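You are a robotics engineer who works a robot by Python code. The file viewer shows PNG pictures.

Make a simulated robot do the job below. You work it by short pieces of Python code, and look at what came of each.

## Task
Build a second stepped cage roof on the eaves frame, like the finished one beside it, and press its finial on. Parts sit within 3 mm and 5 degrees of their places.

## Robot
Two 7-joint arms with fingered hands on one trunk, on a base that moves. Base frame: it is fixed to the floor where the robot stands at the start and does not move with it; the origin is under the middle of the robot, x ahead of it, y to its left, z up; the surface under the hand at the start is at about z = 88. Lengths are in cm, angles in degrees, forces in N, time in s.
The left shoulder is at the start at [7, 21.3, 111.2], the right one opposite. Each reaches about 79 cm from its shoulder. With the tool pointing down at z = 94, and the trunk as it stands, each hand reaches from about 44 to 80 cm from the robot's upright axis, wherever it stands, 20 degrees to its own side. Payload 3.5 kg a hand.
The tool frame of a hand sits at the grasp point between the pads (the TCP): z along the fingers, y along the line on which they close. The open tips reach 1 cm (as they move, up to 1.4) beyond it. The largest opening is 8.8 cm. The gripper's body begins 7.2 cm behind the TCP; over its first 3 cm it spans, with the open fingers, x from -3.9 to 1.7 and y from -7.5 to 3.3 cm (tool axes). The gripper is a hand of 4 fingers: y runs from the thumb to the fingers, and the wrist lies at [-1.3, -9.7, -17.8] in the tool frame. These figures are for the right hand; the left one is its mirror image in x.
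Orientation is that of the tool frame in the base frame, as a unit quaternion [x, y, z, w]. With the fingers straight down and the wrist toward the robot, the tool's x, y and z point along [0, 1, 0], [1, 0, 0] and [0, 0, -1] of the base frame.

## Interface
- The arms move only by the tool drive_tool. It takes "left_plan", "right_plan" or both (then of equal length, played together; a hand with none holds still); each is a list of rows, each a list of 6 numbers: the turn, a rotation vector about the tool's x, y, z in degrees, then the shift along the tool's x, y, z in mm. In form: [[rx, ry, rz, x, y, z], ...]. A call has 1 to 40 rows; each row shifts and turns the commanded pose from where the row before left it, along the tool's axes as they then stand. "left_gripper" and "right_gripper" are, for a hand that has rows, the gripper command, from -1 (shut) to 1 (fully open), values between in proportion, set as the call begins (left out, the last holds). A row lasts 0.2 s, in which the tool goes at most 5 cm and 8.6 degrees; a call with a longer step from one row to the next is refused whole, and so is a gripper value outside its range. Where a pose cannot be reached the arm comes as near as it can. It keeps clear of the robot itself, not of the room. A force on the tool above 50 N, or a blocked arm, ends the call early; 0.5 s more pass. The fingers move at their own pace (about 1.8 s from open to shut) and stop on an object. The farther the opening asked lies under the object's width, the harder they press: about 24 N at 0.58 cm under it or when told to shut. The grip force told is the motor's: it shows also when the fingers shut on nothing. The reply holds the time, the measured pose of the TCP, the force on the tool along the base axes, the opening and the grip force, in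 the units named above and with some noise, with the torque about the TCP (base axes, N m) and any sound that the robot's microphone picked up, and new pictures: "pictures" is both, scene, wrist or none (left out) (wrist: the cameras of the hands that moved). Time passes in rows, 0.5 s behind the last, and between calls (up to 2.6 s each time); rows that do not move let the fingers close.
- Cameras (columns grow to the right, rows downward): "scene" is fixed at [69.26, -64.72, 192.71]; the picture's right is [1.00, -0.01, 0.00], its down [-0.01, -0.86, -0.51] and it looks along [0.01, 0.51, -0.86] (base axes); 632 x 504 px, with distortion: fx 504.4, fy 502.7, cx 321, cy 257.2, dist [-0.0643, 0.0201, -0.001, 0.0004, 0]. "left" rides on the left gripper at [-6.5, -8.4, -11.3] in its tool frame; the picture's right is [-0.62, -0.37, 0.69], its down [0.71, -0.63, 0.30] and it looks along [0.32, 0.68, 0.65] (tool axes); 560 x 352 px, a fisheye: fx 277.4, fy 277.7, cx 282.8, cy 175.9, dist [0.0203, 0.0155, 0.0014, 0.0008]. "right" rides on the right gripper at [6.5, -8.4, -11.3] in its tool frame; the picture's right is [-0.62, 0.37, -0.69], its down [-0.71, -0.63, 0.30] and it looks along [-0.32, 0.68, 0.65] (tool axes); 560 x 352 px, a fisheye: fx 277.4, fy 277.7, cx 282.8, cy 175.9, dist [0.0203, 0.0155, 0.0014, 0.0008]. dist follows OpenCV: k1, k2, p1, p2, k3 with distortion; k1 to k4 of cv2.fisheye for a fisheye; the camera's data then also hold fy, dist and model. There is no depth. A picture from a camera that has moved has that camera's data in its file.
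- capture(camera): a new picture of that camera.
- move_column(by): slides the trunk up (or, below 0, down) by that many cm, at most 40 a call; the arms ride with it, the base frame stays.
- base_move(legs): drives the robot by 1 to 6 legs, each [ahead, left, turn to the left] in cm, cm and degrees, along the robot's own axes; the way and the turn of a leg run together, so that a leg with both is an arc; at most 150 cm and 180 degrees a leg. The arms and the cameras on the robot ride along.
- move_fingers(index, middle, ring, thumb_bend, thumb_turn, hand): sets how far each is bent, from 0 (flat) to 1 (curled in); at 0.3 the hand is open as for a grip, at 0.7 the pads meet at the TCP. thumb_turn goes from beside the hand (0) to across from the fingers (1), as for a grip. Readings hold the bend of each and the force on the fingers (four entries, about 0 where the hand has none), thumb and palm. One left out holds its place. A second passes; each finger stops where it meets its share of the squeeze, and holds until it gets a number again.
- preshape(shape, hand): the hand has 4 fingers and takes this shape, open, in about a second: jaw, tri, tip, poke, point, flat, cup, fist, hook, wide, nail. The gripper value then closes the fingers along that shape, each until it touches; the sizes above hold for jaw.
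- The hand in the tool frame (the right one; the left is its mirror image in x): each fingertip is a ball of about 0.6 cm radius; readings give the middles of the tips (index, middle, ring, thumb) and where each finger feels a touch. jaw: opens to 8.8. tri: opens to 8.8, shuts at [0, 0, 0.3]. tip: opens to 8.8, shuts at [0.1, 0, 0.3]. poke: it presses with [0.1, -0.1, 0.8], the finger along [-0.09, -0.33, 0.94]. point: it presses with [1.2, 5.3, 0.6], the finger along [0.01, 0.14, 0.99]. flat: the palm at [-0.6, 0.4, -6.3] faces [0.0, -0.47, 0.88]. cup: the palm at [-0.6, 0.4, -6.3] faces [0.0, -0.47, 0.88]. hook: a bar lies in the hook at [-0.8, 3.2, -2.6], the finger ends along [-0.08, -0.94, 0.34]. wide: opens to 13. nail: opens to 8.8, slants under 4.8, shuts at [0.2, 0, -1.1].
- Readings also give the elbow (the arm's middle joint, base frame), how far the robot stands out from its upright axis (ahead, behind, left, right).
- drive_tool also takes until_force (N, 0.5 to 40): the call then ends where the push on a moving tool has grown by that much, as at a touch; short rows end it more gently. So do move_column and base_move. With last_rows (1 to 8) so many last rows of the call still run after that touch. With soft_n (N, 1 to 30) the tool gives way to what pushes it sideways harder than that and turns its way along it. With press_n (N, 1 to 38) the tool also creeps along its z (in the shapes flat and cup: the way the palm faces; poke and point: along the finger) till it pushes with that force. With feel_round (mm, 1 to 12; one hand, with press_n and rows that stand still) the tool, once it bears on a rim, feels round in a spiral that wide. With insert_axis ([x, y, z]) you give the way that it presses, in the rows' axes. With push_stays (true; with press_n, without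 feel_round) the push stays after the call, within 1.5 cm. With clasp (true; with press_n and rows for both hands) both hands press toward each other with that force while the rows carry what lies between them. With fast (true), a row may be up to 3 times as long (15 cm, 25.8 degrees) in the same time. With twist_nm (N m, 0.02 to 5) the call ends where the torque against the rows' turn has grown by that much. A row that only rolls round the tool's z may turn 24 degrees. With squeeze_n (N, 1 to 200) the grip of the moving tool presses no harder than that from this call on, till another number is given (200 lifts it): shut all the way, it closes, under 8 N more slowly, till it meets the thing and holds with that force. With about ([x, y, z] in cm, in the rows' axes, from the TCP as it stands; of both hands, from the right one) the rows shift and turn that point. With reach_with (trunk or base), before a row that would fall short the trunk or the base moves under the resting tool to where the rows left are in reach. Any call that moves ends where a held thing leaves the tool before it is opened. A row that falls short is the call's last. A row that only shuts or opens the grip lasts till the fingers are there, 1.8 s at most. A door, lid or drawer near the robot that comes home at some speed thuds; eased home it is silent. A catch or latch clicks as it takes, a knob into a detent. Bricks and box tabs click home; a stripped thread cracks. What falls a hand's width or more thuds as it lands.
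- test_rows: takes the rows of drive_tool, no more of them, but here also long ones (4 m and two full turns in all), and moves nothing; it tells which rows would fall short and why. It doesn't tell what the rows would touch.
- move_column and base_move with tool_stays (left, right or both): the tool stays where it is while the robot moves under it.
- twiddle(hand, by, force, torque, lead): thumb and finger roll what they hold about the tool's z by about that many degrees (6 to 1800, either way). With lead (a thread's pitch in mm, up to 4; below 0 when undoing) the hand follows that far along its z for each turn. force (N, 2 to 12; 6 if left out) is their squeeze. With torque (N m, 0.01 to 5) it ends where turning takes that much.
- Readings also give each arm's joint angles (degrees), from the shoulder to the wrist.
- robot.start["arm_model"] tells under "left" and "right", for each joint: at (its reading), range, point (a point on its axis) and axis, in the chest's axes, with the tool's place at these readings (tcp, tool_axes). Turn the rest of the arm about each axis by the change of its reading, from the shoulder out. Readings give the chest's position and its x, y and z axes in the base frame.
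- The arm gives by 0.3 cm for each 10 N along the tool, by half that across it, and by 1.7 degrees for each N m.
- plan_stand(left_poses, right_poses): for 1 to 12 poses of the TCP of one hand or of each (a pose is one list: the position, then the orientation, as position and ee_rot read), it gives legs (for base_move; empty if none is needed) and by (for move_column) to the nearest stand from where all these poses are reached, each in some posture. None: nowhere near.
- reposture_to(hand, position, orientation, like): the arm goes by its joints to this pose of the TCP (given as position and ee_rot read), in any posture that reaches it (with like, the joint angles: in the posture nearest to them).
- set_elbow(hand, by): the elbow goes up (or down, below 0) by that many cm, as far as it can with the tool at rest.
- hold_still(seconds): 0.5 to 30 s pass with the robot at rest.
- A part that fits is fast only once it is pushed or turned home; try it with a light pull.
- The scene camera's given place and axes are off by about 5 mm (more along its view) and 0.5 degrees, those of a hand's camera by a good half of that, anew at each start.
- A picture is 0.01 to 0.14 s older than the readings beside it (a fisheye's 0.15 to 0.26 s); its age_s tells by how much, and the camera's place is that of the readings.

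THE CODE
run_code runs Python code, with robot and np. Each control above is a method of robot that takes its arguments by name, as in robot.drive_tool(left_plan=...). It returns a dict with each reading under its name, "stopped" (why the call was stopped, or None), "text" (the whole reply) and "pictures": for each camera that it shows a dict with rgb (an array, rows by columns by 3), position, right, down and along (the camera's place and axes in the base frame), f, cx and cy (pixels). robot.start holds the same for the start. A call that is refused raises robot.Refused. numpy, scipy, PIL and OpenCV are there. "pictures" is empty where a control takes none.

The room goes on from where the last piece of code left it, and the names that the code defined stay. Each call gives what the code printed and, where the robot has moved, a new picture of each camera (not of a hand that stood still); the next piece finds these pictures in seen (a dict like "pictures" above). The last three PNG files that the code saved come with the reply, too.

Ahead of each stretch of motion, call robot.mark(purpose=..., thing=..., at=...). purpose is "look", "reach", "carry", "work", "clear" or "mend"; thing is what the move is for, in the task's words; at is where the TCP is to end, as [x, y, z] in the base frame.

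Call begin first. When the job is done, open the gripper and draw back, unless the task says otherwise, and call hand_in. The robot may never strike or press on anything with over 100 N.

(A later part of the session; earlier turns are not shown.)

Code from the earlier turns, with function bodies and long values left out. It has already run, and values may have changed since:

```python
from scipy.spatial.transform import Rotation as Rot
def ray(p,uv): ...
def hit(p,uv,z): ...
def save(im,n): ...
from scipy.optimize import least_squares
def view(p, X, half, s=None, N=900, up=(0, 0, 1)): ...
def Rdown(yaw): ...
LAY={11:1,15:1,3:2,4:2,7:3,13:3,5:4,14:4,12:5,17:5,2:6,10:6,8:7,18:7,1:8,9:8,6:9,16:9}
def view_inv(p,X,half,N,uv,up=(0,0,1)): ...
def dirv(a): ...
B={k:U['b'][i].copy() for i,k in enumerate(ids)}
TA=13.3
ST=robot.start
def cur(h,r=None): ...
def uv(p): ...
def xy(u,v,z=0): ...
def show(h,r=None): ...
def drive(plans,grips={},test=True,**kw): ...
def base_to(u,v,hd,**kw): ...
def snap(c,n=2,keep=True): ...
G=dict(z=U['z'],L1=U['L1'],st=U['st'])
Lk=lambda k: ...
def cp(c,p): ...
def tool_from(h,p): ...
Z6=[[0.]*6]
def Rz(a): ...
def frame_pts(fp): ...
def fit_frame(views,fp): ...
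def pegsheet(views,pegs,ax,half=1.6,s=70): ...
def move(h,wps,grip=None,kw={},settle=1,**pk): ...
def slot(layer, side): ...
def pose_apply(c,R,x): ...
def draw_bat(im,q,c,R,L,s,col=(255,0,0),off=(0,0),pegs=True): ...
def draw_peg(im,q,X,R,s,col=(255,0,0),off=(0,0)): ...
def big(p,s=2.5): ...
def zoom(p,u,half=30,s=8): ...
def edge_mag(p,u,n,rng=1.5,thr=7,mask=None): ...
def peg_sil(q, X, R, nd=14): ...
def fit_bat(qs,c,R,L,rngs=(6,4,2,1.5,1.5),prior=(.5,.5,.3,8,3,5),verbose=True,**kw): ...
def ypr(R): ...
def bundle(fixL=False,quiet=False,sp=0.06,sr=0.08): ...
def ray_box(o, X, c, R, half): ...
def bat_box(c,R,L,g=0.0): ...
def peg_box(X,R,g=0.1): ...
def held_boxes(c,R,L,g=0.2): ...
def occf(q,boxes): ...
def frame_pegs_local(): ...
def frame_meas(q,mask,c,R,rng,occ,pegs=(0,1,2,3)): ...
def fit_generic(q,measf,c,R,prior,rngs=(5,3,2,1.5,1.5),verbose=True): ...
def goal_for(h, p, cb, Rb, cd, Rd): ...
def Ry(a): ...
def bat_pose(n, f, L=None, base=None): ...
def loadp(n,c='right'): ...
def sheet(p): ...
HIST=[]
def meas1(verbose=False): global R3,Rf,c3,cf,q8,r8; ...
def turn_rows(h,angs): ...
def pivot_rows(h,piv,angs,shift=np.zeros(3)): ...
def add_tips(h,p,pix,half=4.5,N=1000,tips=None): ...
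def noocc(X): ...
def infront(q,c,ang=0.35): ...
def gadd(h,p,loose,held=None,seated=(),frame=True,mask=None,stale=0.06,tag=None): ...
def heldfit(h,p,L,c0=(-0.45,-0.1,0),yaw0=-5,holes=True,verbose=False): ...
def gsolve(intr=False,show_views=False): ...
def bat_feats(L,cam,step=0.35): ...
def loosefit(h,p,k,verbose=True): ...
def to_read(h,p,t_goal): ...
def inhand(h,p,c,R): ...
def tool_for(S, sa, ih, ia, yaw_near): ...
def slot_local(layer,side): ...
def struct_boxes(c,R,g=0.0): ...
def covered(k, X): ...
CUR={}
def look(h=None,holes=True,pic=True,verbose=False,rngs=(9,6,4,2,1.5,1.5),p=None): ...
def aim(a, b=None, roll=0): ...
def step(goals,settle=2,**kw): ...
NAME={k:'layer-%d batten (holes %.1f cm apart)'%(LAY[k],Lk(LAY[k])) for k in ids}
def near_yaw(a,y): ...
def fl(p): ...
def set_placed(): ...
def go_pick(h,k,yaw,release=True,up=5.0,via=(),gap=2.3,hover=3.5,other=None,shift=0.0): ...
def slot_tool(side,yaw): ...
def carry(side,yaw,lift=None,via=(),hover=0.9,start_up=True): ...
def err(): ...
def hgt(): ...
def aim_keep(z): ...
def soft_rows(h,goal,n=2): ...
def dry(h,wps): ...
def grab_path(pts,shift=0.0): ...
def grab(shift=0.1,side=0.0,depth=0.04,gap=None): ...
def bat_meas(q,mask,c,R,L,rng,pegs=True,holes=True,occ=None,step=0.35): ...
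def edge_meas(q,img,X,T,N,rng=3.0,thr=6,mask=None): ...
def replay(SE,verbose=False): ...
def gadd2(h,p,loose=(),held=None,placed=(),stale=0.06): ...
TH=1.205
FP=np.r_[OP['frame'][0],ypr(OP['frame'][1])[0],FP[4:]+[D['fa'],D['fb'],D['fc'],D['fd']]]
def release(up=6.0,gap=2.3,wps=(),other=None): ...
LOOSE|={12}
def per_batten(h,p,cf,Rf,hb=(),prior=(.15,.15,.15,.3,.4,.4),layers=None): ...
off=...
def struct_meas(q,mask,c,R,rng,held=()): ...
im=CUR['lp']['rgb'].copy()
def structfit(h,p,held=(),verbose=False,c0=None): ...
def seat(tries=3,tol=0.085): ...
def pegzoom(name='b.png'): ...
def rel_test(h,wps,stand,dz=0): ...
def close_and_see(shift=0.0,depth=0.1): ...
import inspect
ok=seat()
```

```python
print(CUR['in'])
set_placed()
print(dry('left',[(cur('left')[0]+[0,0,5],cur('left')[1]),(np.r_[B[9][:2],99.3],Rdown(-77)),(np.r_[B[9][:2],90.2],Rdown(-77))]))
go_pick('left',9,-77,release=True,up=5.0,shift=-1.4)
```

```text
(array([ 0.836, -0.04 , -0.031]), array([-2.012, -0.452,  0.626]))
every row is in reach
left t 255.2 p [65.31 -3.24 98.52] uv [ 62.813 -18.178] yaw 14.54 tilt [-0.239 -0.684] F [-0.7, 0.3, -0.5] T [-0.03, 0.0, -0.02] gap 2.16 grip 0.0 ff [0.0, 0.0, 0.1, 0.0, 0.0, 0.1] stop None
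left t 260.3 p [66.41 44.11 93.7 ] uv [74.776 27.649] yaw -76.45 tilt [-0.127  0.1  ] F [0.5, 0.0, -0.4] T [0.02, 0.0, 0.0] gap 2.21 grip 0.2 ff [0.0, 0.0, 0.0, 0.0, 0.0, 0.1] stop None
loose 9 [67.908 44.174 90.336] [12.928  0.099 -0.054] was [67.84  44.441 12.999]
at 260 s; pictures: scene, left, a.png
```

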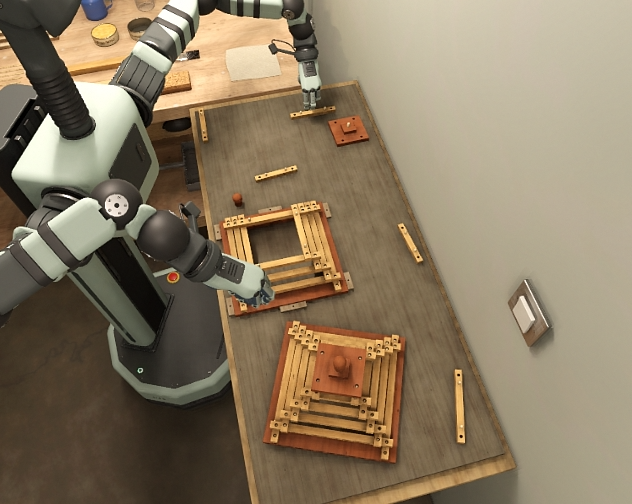

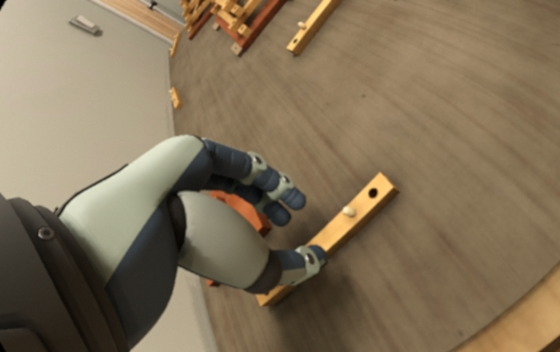

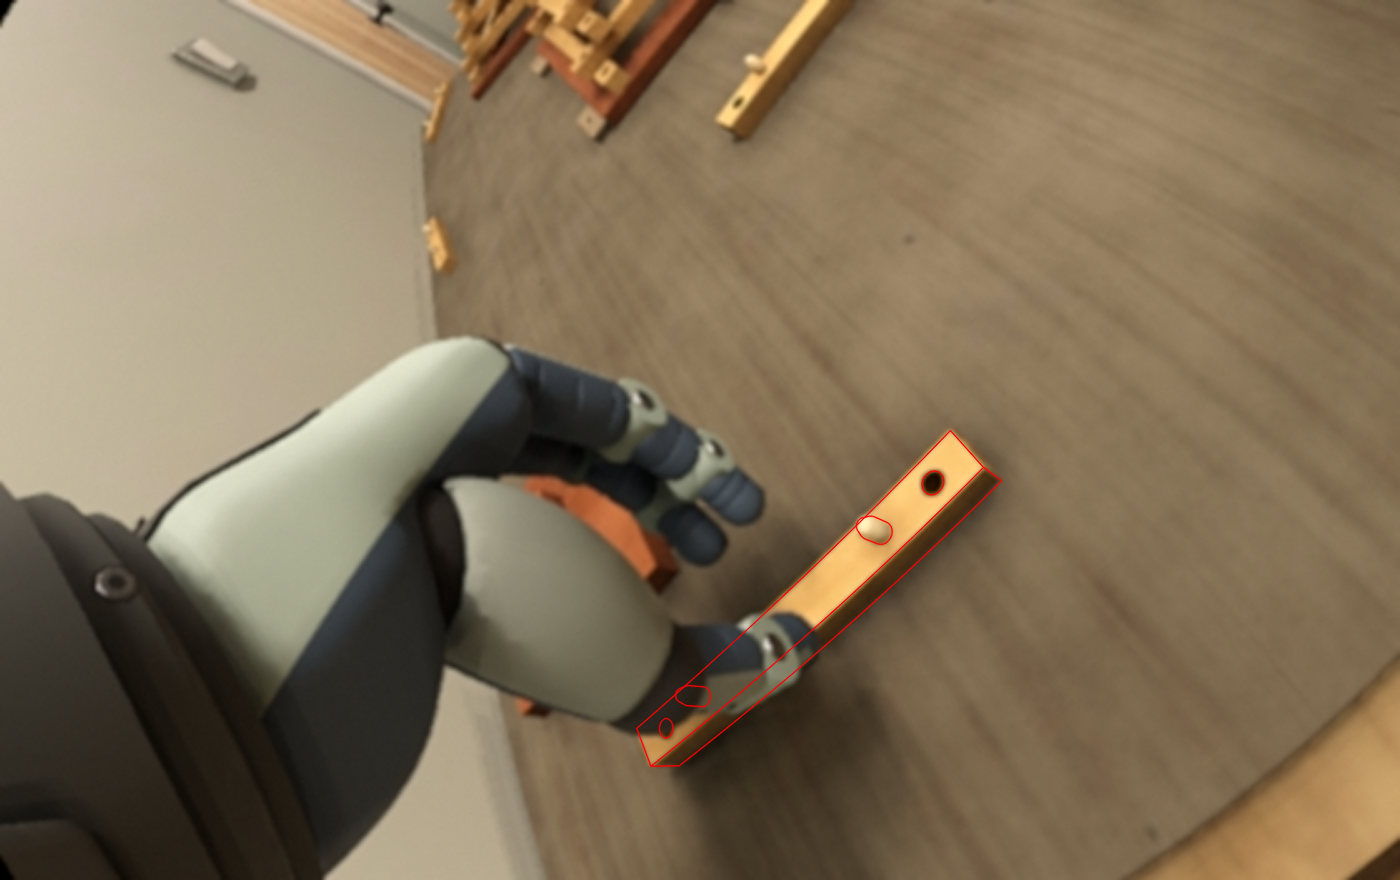

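```python
print(grab(shift=-1.4,depth=0.0))
CL9=dict(CUR)
# stand search for the right hand: pick 18
g18=np.r_[B[18][:2],G['z']]
for st in [(17,-25,TA-24),(17,-20,TA-24),(15,-25,TA-24),(15,-30,TA-12),(17,-30,TA-12),(14,-35,TA),(16,-35,TA),(16,-45,TA+20),(16,-50,TA+30)]:
    a=rel_test('right',[(g18+[0,0,14],Rdown(-6)),(g18+[0,0,-0.2],Rdown(-6))],st)
    S,_=slot(7,-1)
    b=rel_test('right',[(S+[0,0,10]+5*dirv(TA),Rdown(13)),(S+[0,0,4],Rdown(13)),(S,Rdown(13))],st)
    print(st,'|',a[:90],'|',b[:90])
```

```text
left t 262.2 p [66.37 43.79 90.28] uv [74.664 27.347] yaw -77.48 tilt [-0.203 -0.253] F [0.3, 0.4, 0.6] T [0.0, 0.02, -0.01] gap 2.22 grip 0.1 ff [0.9, 0.0, 0.0, 0.0, 0.0, 0.1] stop None
left t 263.5 p [66.35 43.82 90.29] uv [74.651 27.381] yaw -77.48 tilt [-0.089 -0.24 ] F [0.1, 0.5, 2.4] T [-0.03, -0.01, 0.01] gap 0.67 grip 10.3 ff [6.4, 4.2, 0.1, 0.0, 10.9, 0.1] stop None
  in hand [ 1.639 -0.132  0.015] [-0.78  -0.175  0.829] [[-0.77, 0.92, 0.42], [0.84, 0.99, 0.32], [2.07, -0.68, -4.92], [0.04, -1.34, 0.31]]
True
(17, -25, -10.7) | right hand would fall short: row 1, 2 (row 1: the arm is stretched; short by 4.3 cm and 0. | right hand would fall short: row 1, 2, 3 (row 1: the arm would meet the robot's body; shor
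(17, -20, -10.7) | right hand would fall short: row 1, 2 (row 1: the arm is stretched; short by 5.6 cm and 0. | right hand would fall short: row 1 (row 1: the arm would meet the robot's body; short by 1
(15, -25, -10.7) | right hand would fall short: row 1, 2 (row 1: the arm is stretched; short by 6.7 cm and 0. | right hand would fall short: row 1, 2, 3 (row 1: the arm would meet the robot's body; shor
(15, -30, 1.3000000000000007) | right hand would fall short: row 2 (row 2: the arm is stretched; short by 3.5 cm and 0.0 d | right hand would fall short: row 1, 2, 3 (row 1: the arm would meet the robot's body; shor
(17, -30, 1.3000000000000007) | every row is in reach | right hand would fall short: row 1, 2, 3 (row 1: the arm would meet the robot's body; shor
(14, -35, 13.3) | every row is in reach | right hand would fall short: row 1, 2, 3 (row 1: the arm would meet the robot's body; shor
(16, -35, 13.3) | every row is in reach | right hand would fall short: row 1, 2, 3 (row 1: the arm would meet the robot's body; shor
(16, -45, 33.3) | every row is in reach | right hand would fall short: row 1, 2, 3 (row 1: the arm would meet the robot's body; shor
(16, -50, 43.3) | every row is in reach | right hand would fall short: row 1, 2, 3 (row 1: the arm would meet the robot's body; shor
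at 264 s; pictures: scene, left, a.png
```

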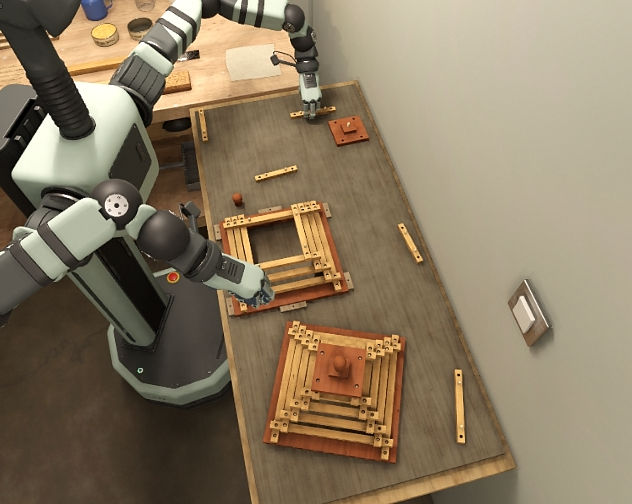

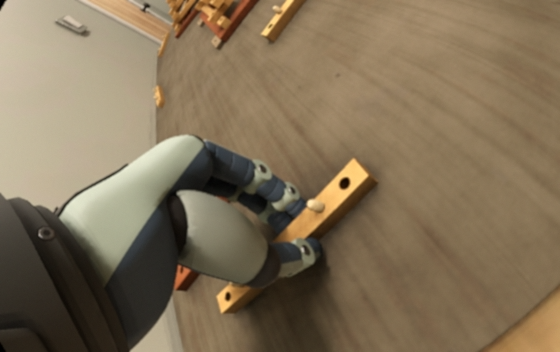

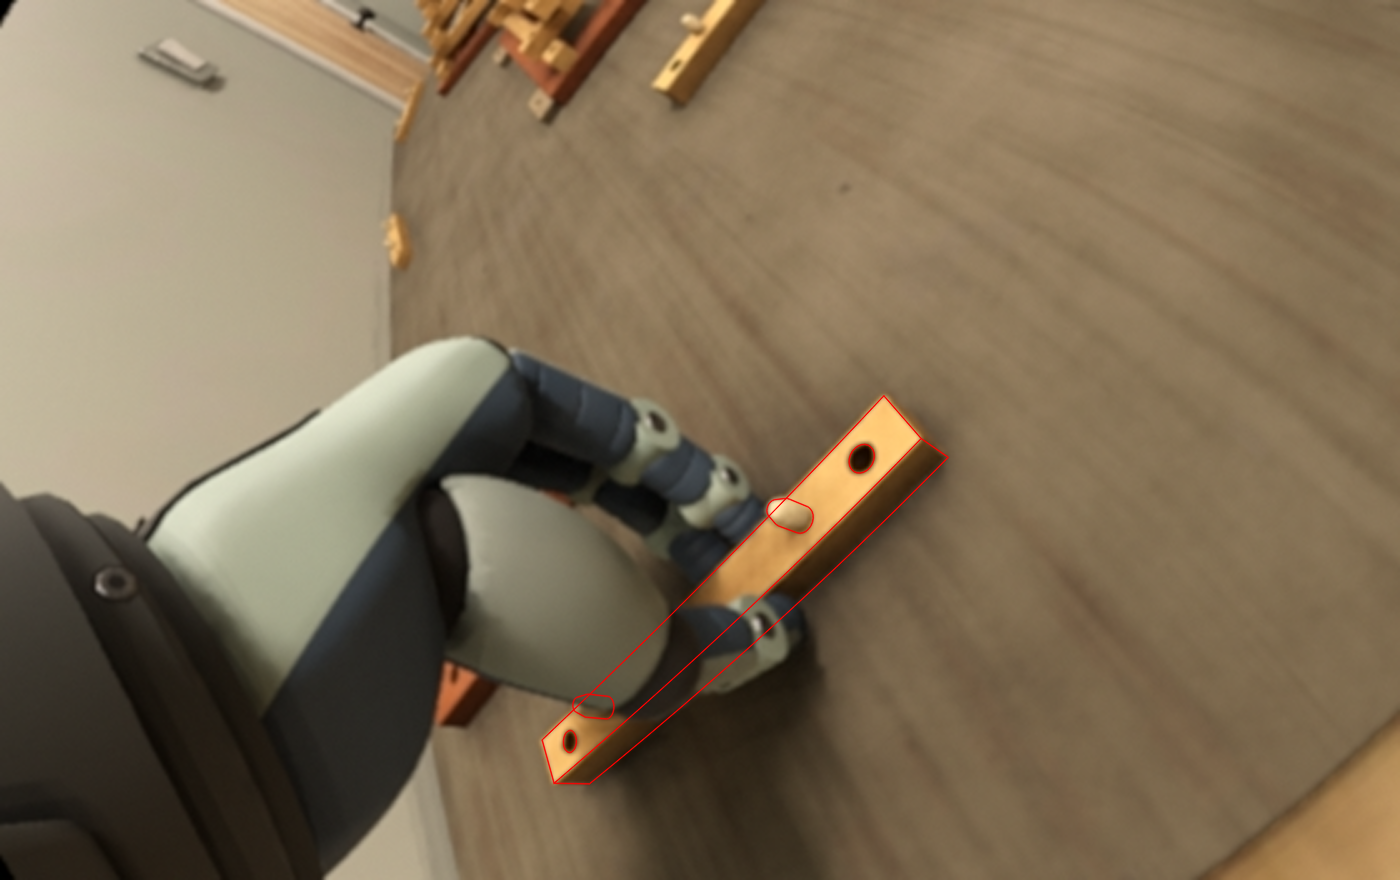

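```python
p0,R0=cur('left'); bx,by,bh=ST['robot x, y, heading']
w=np.array([bx,by,0])+Rz(bh)@[46,33,110]
robot.mark(purpose='carry',thing=CL9['name'],at=fl(w))
move('left',[(p0+[0,0,9],R0),(w,Rdown(bh-80))],rad=4,settle=0)
robot.mark(purpose='reach',thing=NAME[18],at=fl(g18))
r=base_to(15,-35,TA); show('left'); show('right')
```

```text
left t 266.7 p [ 68.91  30.45 109.58] uv [74.067 13.781] yaw -90.23 tilt [0. 0.] F [-0.5, 0.5, -0.7] T [-0.01, 0.03, -0.01] gap 0.68 grip 9.5 ff [5.7, 4.3, 0.1, 0.0, 10.1, 0.1] stop None
leg [  4.  -37.2  23.6] base [22.36, -30.34, 13.0] [ 14.781 -34.67 ] None
left t 269.7 p [ 60.09  11.84 109.7 ] uv [61.202 -2.301] yaw -66.82 tilt [ 0.023 -0.112] F [0.2, -0.6, 0.2] T [-0.01, 0.02, 0.03] gap 0.67 grip 10.3 ff [5.7, 4.5, 0.1, 0.0, 10.4, 0.0] stop None
right t 269.7 p [ 72.81 -46.81 117.92] uv [ 60.089 -62.304] yaw 13.40 tilt [-0.303 -0.199] F [0.9, 0.0, 0.6] T [-0.01, 0.0, 0.01] gap 2.32 grip 0.1 ff [0.0, 0.0, 0.0, 0.0, 0.0, 0.0] stop None
at 270 s; pictures: scene, right, left
```

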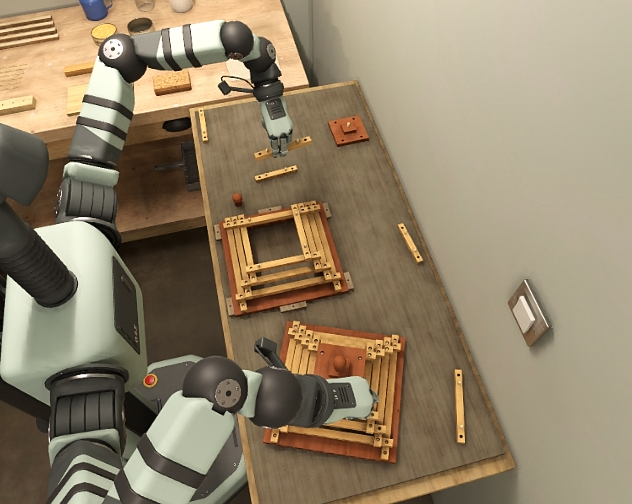

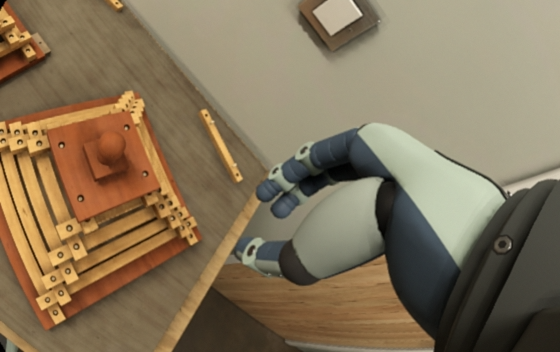

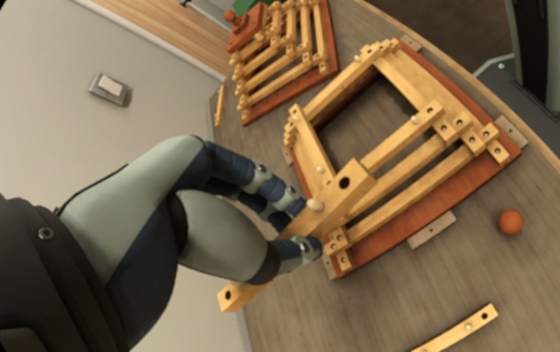

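```python
PM_R=snap('right',4); PM_L=snap('left',4); PM_S=snap('scene',4)
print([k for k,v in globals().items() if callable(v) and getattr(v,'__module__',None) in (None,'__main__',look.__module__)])
import json
print(robot.start['arm_model']['right'])
print({k:v for k,v in ST.items() if k not in('pictures','text') and not k.startswith('left')})
save(view(cp('right',PM_R),xy(62.5,-51,102),9),'b.png')
```

```text
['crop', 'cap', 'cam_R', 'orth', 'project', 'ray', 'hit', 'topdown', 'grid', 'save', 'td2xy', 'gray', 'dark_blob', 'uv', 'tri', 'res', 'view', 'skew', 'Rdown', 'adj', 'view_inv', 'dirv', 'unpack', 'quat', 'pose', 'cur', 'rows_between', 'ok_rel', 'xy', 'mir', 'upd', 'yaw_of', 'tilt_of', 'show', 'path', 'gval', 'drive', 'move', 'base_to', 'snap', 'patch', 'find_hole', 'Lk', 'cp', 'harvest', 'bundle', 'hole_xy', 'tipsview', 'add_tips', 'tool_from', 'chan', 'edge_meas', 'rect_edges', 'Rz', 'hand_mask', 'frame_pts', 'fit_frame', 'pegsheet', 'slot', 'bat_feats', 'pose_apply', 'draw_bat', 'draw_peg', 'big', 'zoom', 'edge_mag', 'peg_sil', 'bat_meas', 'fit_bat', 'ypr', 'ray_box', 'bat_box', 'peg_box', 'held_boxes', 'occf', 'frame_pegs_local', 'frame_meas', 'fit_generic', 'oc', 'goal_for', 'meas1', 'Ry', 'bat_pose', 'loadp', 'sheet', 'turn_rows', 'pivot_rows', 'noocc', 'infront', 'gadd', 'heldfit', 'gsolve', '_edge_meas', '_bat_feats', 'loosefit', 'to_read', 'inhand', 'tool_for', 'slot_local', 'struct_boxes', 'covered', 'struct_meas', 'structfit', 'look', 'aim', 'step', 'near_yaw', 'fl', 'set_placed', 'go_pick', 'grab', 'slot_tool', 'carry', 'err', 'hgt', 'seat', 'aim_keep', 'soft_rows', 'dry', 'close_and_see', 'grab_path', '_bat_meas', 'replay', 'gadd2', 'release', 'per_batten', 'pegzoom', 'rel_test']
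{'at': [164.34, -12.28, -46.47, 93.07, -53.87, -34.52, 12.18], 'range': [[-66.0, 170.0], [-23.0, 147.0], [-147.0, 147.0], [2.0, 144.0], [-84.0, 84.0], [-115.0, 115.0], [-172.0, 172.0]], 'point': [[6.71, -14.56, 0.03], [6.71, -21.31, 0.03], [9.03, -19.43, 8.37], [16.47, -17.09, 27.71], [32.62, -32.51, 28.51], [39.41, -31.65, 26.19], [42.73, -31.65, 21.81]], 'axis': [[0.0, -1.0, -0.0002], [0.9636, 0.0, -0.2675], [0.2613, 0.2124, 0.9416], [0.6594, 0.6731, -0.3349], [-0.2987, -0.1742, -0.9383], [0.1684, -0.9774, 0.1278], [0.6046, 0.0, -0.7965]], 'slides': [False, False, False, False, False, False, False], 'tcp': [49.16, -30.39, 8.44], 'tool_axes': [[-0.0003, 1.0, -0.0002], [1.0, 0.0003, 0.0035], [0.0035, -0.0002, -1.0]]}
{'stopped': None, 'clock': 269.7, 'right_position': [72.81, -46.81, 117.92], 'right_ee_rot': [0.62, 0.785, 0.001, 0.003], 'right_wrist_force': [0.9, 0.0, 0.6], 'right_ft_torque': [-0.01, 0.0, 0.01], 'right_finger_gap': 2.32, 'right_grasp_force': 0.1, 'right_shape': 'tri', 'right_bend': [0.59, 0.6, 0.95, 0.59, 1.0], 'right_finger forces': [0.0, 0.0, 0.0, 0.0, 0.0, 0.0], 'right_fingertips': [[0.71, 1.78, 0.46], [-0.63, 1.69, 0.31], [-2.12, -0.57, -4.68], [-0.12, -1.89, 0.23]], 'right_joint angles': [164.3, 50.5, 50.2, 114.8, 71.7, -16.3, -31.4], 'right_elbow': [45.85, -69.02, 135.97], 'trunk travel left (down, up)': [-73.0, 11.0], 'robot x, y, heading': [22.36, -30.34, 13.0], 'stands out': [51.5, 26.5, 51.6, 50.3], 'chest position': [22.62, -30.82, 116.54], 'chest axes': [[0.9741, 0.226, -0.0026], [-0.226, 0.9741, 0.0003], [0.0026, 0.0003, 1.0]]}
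at 270 s; pictures: b.png
```

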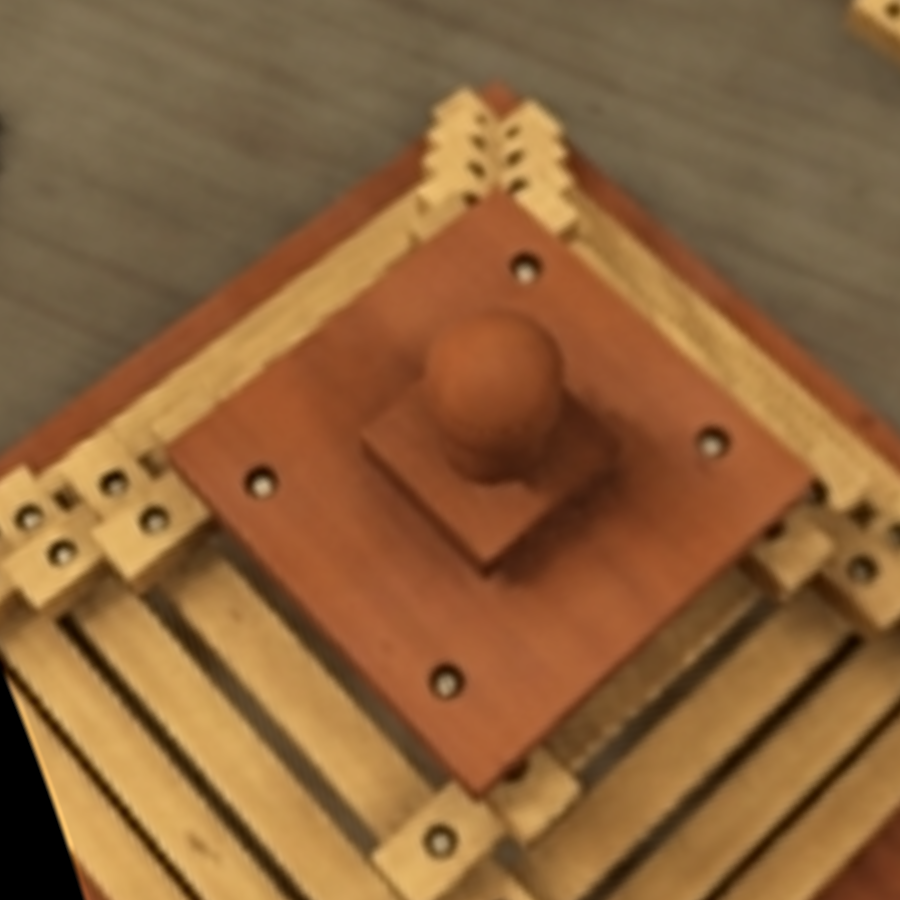

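```python
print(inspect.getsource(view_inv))
def fk(h,r=None,ang=None):
    r=r or ST; m=robot.start['arm_model'][h]; a=np.array(r[h+'_joint angles'] if ang is None else ang)-np.array(m['at'])
    P=np.array(m['point']+[m['tcp']],float); A=np.array(m['axis'],float); T=np.array(m['tool_axes']).T
    for i in range(7):
        Rr=Rot.from_rotvec(A[i]/np.linalg.norm(A[i])*np.radians(a[i])).as_matrix()
        P[i+1:]=(P[i+1:]-P[i])@Rr.T+P[i]; A[i+1:]=A[i+1:]@Rr.T; T=Rr@T
    C=np.array(r['chest axes']).T
    return P@C.T+r['chest position'],C@T
P,T=fk('right'); print(P,[uv(p) for p in P])
qR=cp('right',PM_R); qS=cp('scene',PM_S); qL=cp('left',PM_L)
ub=view_inv(qR,xy(62.5,-51,102),9,[[494,380]]) if len(inspect.signature(view_inv).parameters)>=4 else None
print(ub)
im,off=zoom(PM_S,(339,365),35,12); save(im,'b.png'); print(off)
```

```text
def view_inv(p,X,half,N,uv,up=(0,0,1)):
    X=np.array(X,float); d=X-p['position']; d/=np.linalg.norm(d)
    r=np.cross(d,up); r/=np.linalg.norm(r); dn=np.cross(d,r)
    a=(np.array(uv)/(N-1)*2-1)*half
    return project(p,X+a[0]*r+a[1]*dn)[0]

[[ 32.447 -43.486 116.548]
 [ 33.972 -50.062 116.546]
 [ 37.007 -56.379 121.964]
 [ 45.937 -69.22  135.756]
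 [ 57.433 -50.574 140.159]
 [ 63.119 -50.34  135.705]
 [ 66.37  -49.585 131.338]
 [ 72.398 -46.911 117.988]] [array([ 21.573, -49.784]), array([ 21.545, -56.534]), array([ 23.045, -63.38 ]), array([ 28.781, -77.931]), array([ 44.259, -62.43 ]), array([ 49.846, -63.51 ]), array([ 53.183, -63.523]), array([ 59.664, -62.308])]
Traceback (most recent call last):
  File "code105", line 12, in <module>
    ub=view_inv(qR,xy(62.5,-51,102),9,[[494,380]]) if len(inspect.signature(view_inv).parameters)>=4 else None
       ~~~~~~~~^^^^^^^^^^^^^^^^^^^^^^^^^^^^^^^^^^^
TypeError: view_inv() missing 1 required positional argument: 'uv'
at 270 s; pictures: none, as the robot has not moved
```

```python
X0=xy(62.5,-51,102)
vi=lambda u:view_inv(qR,X0,9,900,u)
hs=[vi(u) for u in ([526,267],[712,442],[446,682],[260,482])]
zc=FP[2]+10*TH
Hh=hit(qR,np.array(hs),zc); print(Hh,[np.linalg.norm(Hh[i]-Hh[(i+1)%4]) for i in range(4)],uv(Hh.mean(0)))
Cn=hit(qR,np.array([vi(u) for u in ([497,190],[816,474],[481,795],[167,449])]),zc); print([np.linalg.norm(Cn[i]-Cn[(i+1)%4]) for i in range(4)],Cn.mean(0),Hh.mean(0))
d=ray(qR,vi([494,380]))[0]; c0=Hh.mean(0); t=((c0-qR['position'])[:2]@d[:2])/(d[:2]@d[:2]); ball=qR['position']+t*d; print('ball',ball,ball[2]-zc, 'radius',69/899*18*t/np.linalg.norm(X0-qR['position']))
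for z in (0.8,1.0,1.2,1.5,1.8,2.0):
    Bk=hit(qR,np.array([vi(u) for u in ([362,432],[485,563],[612,437])]),zc+z); print(z,(Bk[0]+Bk[2])/2-c0,np.linalg.norm(Bk[0]-Bk[1]),np.linalg.norm(Bk[2]-Bk[1]))
# IK sample for the pick of 18
def ik(h,p,R,a0):
    m=robot.start['arm_model'][h]; lo,hi=np.array(m['range']).T
    def f(a):
        P,T=fk(h,ang=a); return np.r_[P[-1]-p,Rot.from_matrix(T@R.T).as_rotvec()*30,(a-a0)*0.002]
    s=least_squares(f,np.clip(a0,lo+.1,hi-.1),bounds=(lo,hi)); return s.x,fk(h,ang=s.x)[0],np.abs(s.fun[:6]).max()
a=np.array(ST['right_joint angles']); p0,R0=cur('right')
for f in np.linspace(0.1,1,10):
    a,P,e=ik('right',p0+f*(g18-p0),Rdown(13-19*f),a)
print(a,e,[np.r_[uv(p),p[2]].round(1) for p in P])
im,off=zoom(PM_S,(339,365),35,12); save(im,'b.png'); print(off)
```

```text
[[ 76.704 -34.039 102.333]
 [ 75.776 -39.341 102.333]
 [ 68.707 -38.184 102.333]
 [ 69.608 -32.848 102.333]] [np.float64(5.38290351847502), np.float64(7.16317602449337), np.float64(5.411547732421089), np.float64(7.195792771633185)] [ 62.443 -51.859]
[np.float64(9.031029074865279), np.float64(9.102812602854106), np.float64(9.149804997954226), np.float64(8.957987177271267)] [ 72.695 -36.159 102.333] [ 72.699 -36.103 102.333]
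ball [ 72.71  -36.119 105.981] 3.648075803353862 radius 1.2047174299877619
0.8 [0.161 0.171 0.8  ] 3.5511404129917215 3.557410598110171
1.0 [0.088 0.121 1.   ] 3.523724037018675 3.5299458135323905
1.2 [0.014 0.07  1.2  ] 3.4963076610456474 3.5024810289546244
1.5 [-0.097 -0.006  1.5  ] 3.4551830970860813 3.4612838520879534
1.8 [-0.208 -0.083  1.8  ] 3.4140585331265316 3.4200866752212815
2.0 [-0.282 -0.133  2.   ] 3.3866421571534917 3.3926218906435017
[100.369  13.404  41.149  43.948  41.378  -7.111 -26.218] 0.0006657387815920401 [array([ 21.6, -49.8, 116.5]), array([ 21.5, -56.5, 116.5]), array([ 30. , -58.6, 118.1]), array([ 50.6, -61.6, 119.6]), array([ 71.6, -57.4, 113.3]), array([ 76.1, -59.4, 108.1]), array([ 79.3, -60.5, 103.7]), array([ 85.7, -61.4,  90.3])]
(304, 330)
at 270 s; pictures: b.png
```

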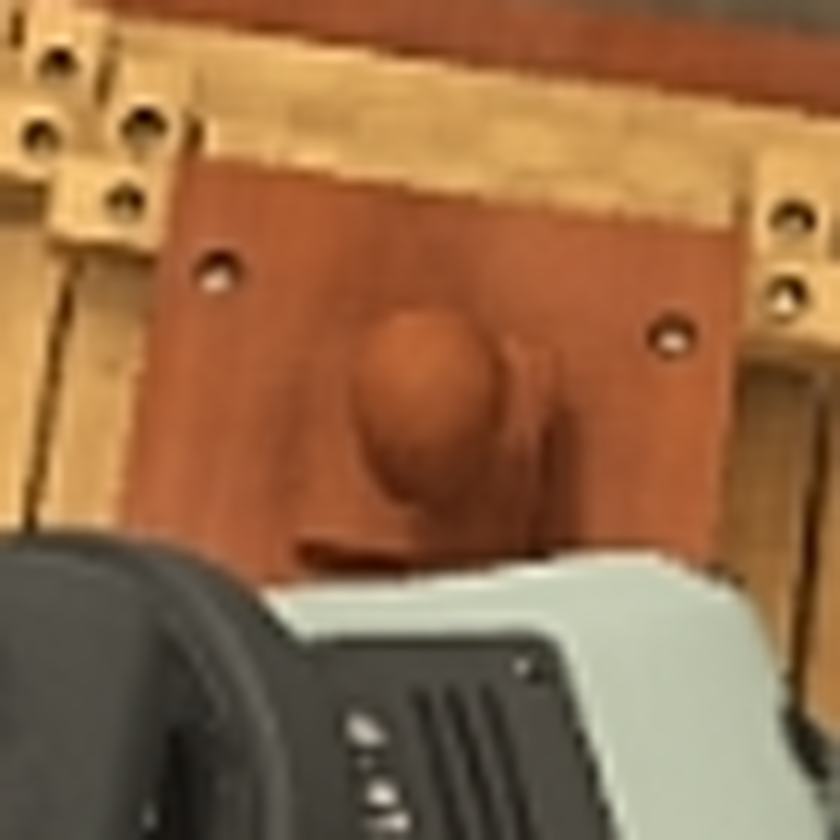

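```python
go_pick('right',18,-6,release=False,shift=0.6)
P,_=fk('right'); print([np.r_[uv(p),p[2]].round(1) for p in P])
```

```text
right t 272.7 p [ 97.63 -39.19  93.66] uv [ 85.996 -60.599] yaw -5.68 tilt [-0.255 -0.231] F [-0.1, -0.6, -0.5] T [-0.04, 0.01, 0.0] gap 2.32 grip 0.1 ff [0.1, 0.0, 0.0, 0.1, 0.0, 0.0] stop None
loose 18 [ 97.398 -40.191  90.035] [-95.881  -0.026  -0.067] was [ 97.521 -40.047 -95.708]
[array([ 22. , -49.6, 116.7]), array([ 22. , -56.3, 116.7]), array([ 30.2, -58.4, 119.1]), array([ 50.6, -61.5, 122.6]), array([ 71.5, -56.5, 116.8]), array([ 76.2, -58.6, 111.7]), array([ 79.3, -59.6, 107.3]), array([ 85.8, -60.6,  93.9])]
at 273 s; pictures: scene, right, a.png
```

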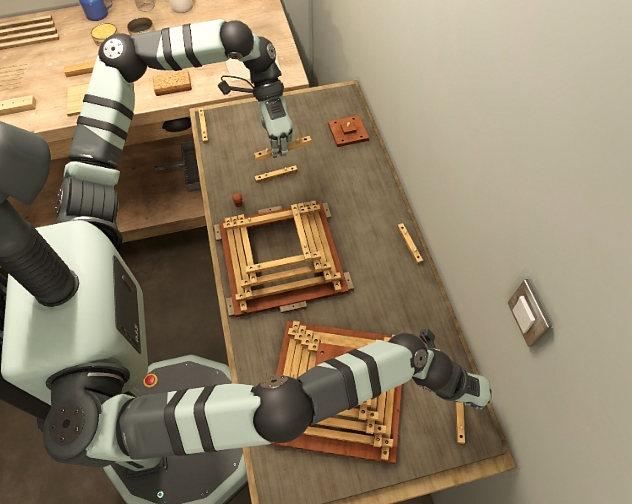

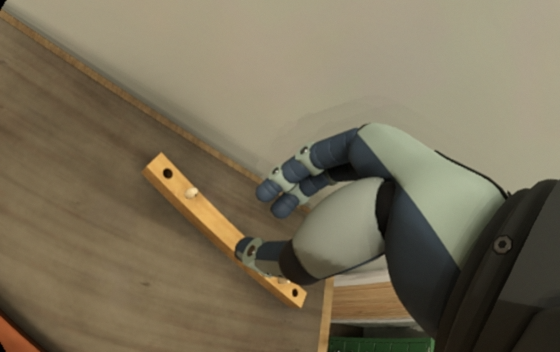

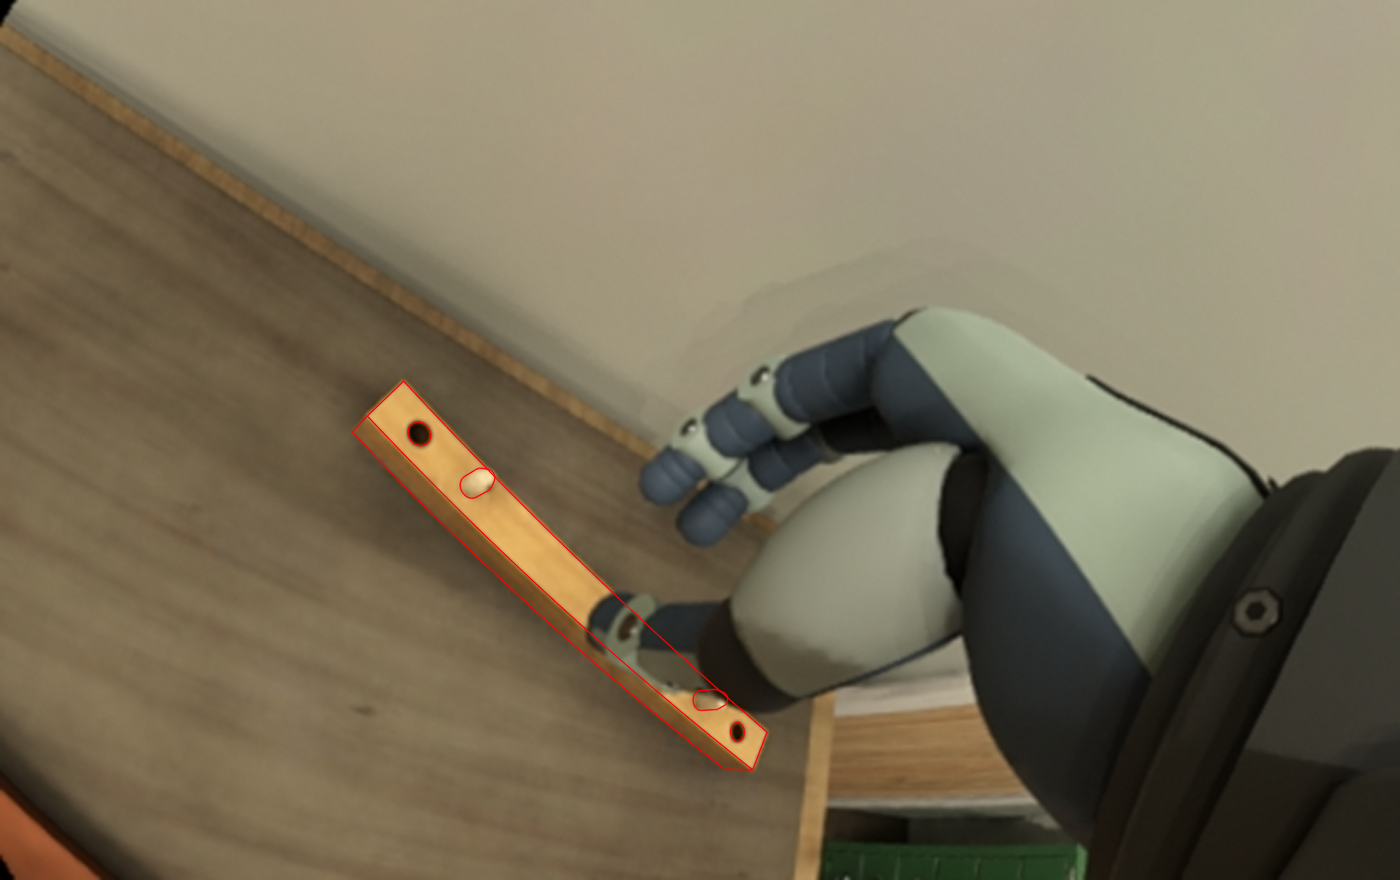

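```python
print(tool_from('right',CUR['lp'])[0],cur('right')[0])
print(grab(shift=0.6,depth=0.0))
S,_=slot(7,-1); g1=np.r_[B[1][:2],G['z']]; g6=np.r_[B[6][:2],G['z']]
for st in [(5,-17.7,TA),(5,-12,TA),(7,-10,TA),(7,-5,TA),(9,-5,TA)]:
    b=rel_test('right',[(S+[0,0,10]+8*dirv(TA),Rdown(13)),(S+[0,0,4],Rdown(13)),(S,Rdown(13))],st)
    S8,_=slot(8,-1);S8b,_=slot(8,1)
    c=rel_test('left',[(S8+[0,0,6],Rdown(-77)),(S8,Rdown(-77)),(S8b,Rdown(-77)),(g1+[0,0,12]+8*dirv(TA),Rdown(0)),(g1+[0,0,6],Rdown(13)),(g1,Rdown(13)),(g6,Rdown(-72)),(slot(9,-1)[0]+[0,0,5],Rdown(13)),(slot(9,-1)[0],Rdown(13))],st)
    print(st,'|',b[:120],'|',c[:200])
```

```text
[ 97.49  -39.074  93.875] [ 97.63 -39.19  93.66]
right t 274.7 p [ 97.6  -39.78  90.19] uv [ 85.831 -61.166] yaw -6.00 tilt [0.094 0.239] F [0.5, -0.7, 3.1] T [0.03, -0.08, -0.02] gap 2.31 grip 0.1 ff [3.0, 0.0, 0.0, 0.0, 0.5, 0.0] stop None
right t 275.6 p [ 97.66 -39.61  90.2 ] uv [ 85.928 -61.014] yaw -6.00 tilt [0.094 0.239] F [0.5, -0.2, 4.3] T [0.0, 0.03, 0.0] gap 0.97 grip 7.2 ff [2.2, 2.3, 0.0, 0.1, 5.0, 0.1] stop None
  in hand [-0.528  0.042 -0.042] [ 0.041  0.245 -0.176] [[0.8, 0.95, 0.39], [-0.72, 1.1, 0.41], [-2.12, -0.57, -4.68], [-0.02, -1.33, 0.37]]
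True
(5, -17.7, 13.3) | every row is in reach | every row is in reach
(5, -12, 13.3) | every row is in reach | every row is in reach
(7, -10, 13.3) | every row is in reach | every row is in reach
(7, -5, 13.3) | every row is in reach | left hand would fall short: row 1 (row 1: the arm would meet the other arm; short by 1.9 cm and 0.0 degrees; another posture of the arm reaches the last pose; with reach_with the robot looks for a pla
(9, -5, 13.3) | every row is in reach | every row is in reach
at 276 s; pictures: scene, right, a.png
```

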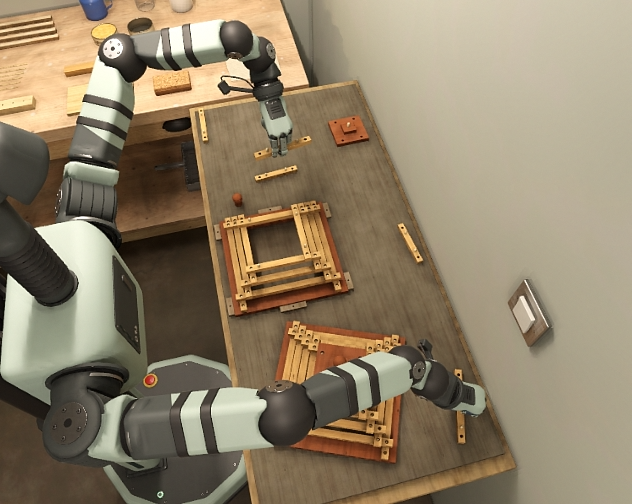

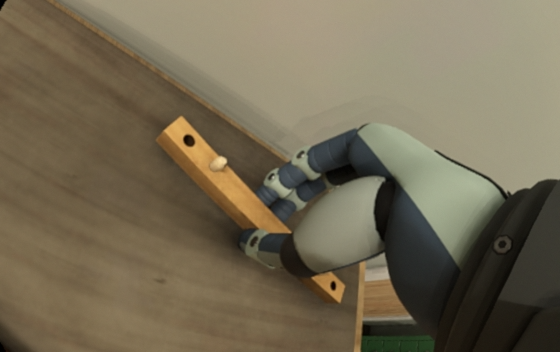

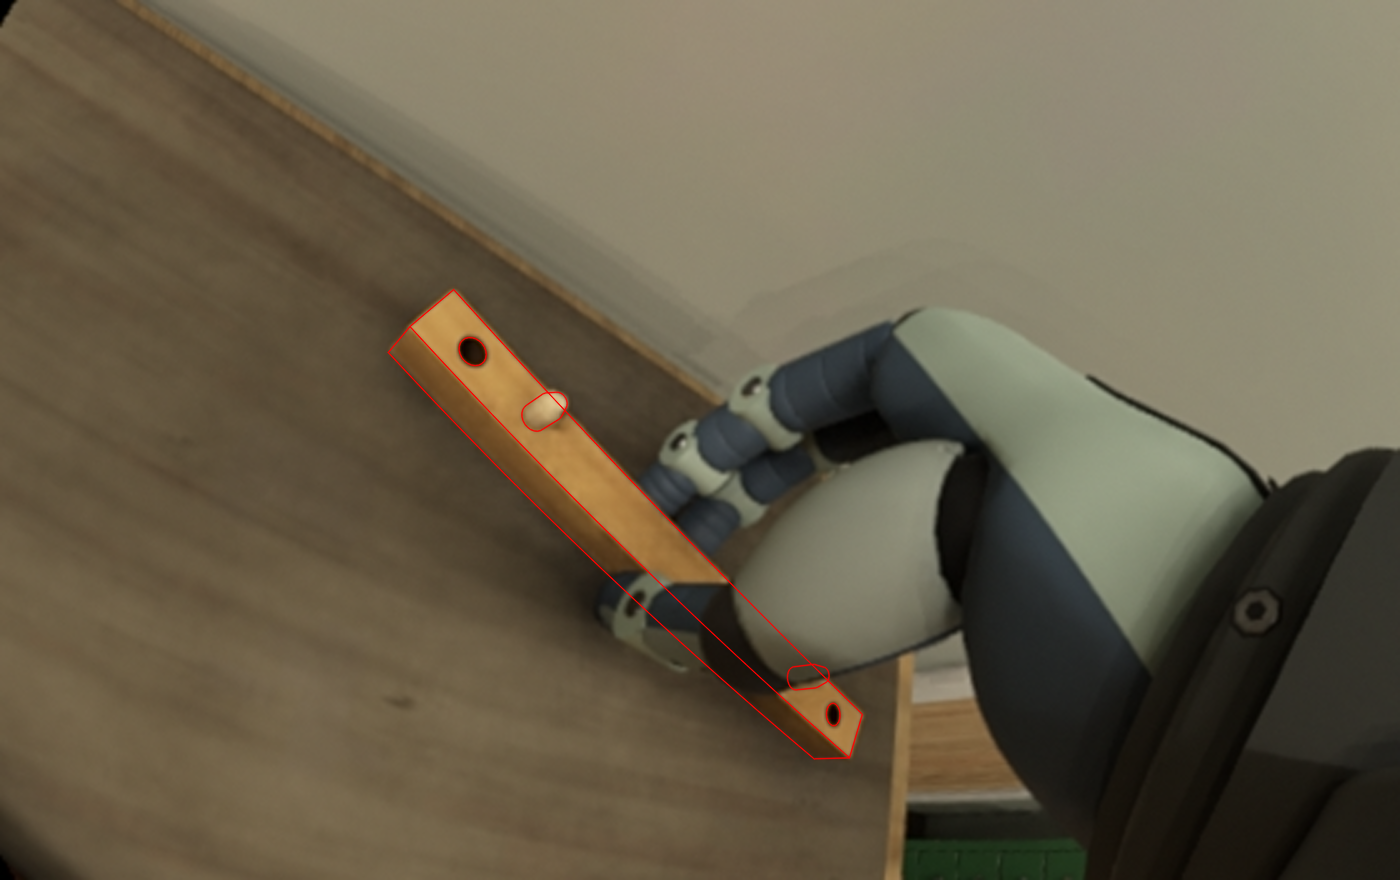

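```python
p0,R0=cur('right'); tp,_=slot(7,-1)
robot.mark(purpose='carry',thing=CUR['name']+' onto its pegs',at=fl(tp))
move('right',[(p0+[0,0,8]-1.0*dirv(TA),R0),(xy(78,-60,109),Rdown(3)),(xy(69,-56,115),Rdown(13))],rad=5,settle=0)
r=base_to(7,-12,TA); show('left'); show('right')
```

```text
right t 278.3 p [ 80.12 -38.93 114.82] uv [ 69.015 -56.317] yaw 12.91 tilt [ 0.251 -0.053] F [-0.2, 0.6, -0.1] T [0.01, 0.0, 0.04] gap 1.16 grip 10.0 ff [4.3, 3.7, 0.0, 0.1, 8.1, 0.1] stop None
leg [-7.8 22.6  0.3] base [9.57, -10.34, 13.5] [  6.935 -12.264] None
left t 280.6 p [ 46.67  32.88 109.69] uv [52.982 21.262] yaw -66.35 tilt [-0.089 -0.136] F [0.9, -1.1, 0.3] T [-0.02, 0.01, -0.02] gap 0.66 grip 10.0 ff [5.5, 4.5, 0.0, 0.0, 10.1, 0.0] stop None
right t 280.6 p [ 67.14 -18.09 114.9 ] uv [ 61.178 -33.05 ] yaw 13.07 tilt [ 0.359 -0.285] F [-0.6, -0.4, 0.7] T [0.0, 0.01, 0.0] gap 1.2 grip 10.6 ff [4.8, 3.5, 0.1, 0.0, 8.2, 0.1] stop None
at 281 s; pictures: scene, right, left
```

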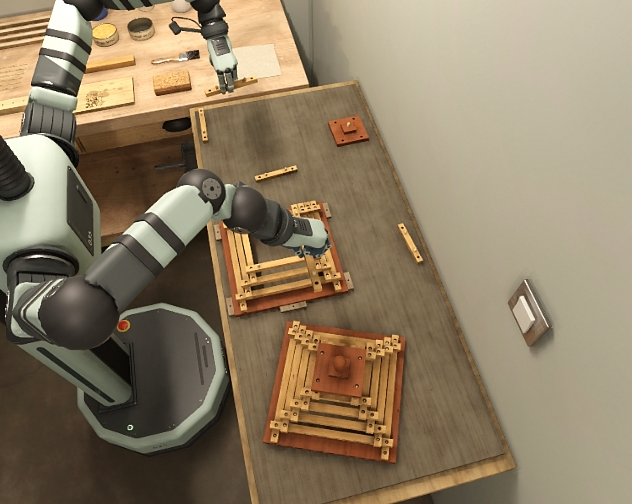

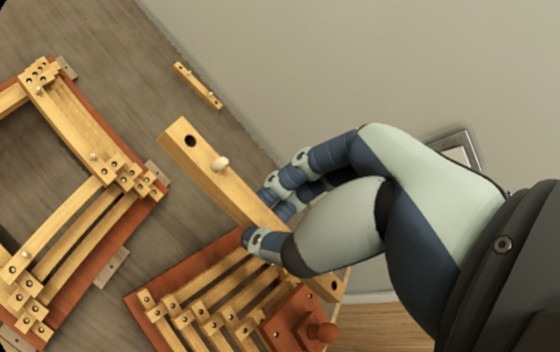

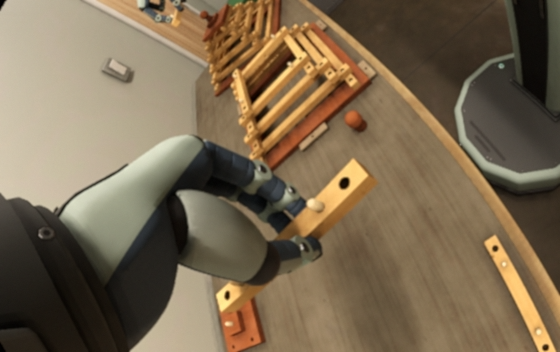

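```python
PM_R2=snap('right',4); PM_L2=snap('left',4); PM_S2=snap('scene',4)
carry(-1,13,start_up=False); pegzoom()
```

```text
right t 283.5 p [ 54.81  -4.47 100.44] uv [ 52.312 -16.959] yaw 13.07 tilt [0.285 0.359] F [-0.8, -0.7, -0.2] T [-0.01, 0.03, -0.03] gap 1.2 grip 10.2 ff [4.8, 3.4, 0.1, 0.1, 8.2, 0.0] stop None
  in hand [-0.582  0.053 -0.11 ] [ 0.756 -0.437  0.992] | ends(along,across,height) + [-0.008 -0.016  1.141] - [-0.004 -0.243  0.913] roll 1.7 | roof off [-0.168  0.077 -0.043]
at 284 s; pictures: scene, right, a.png, b.png
```

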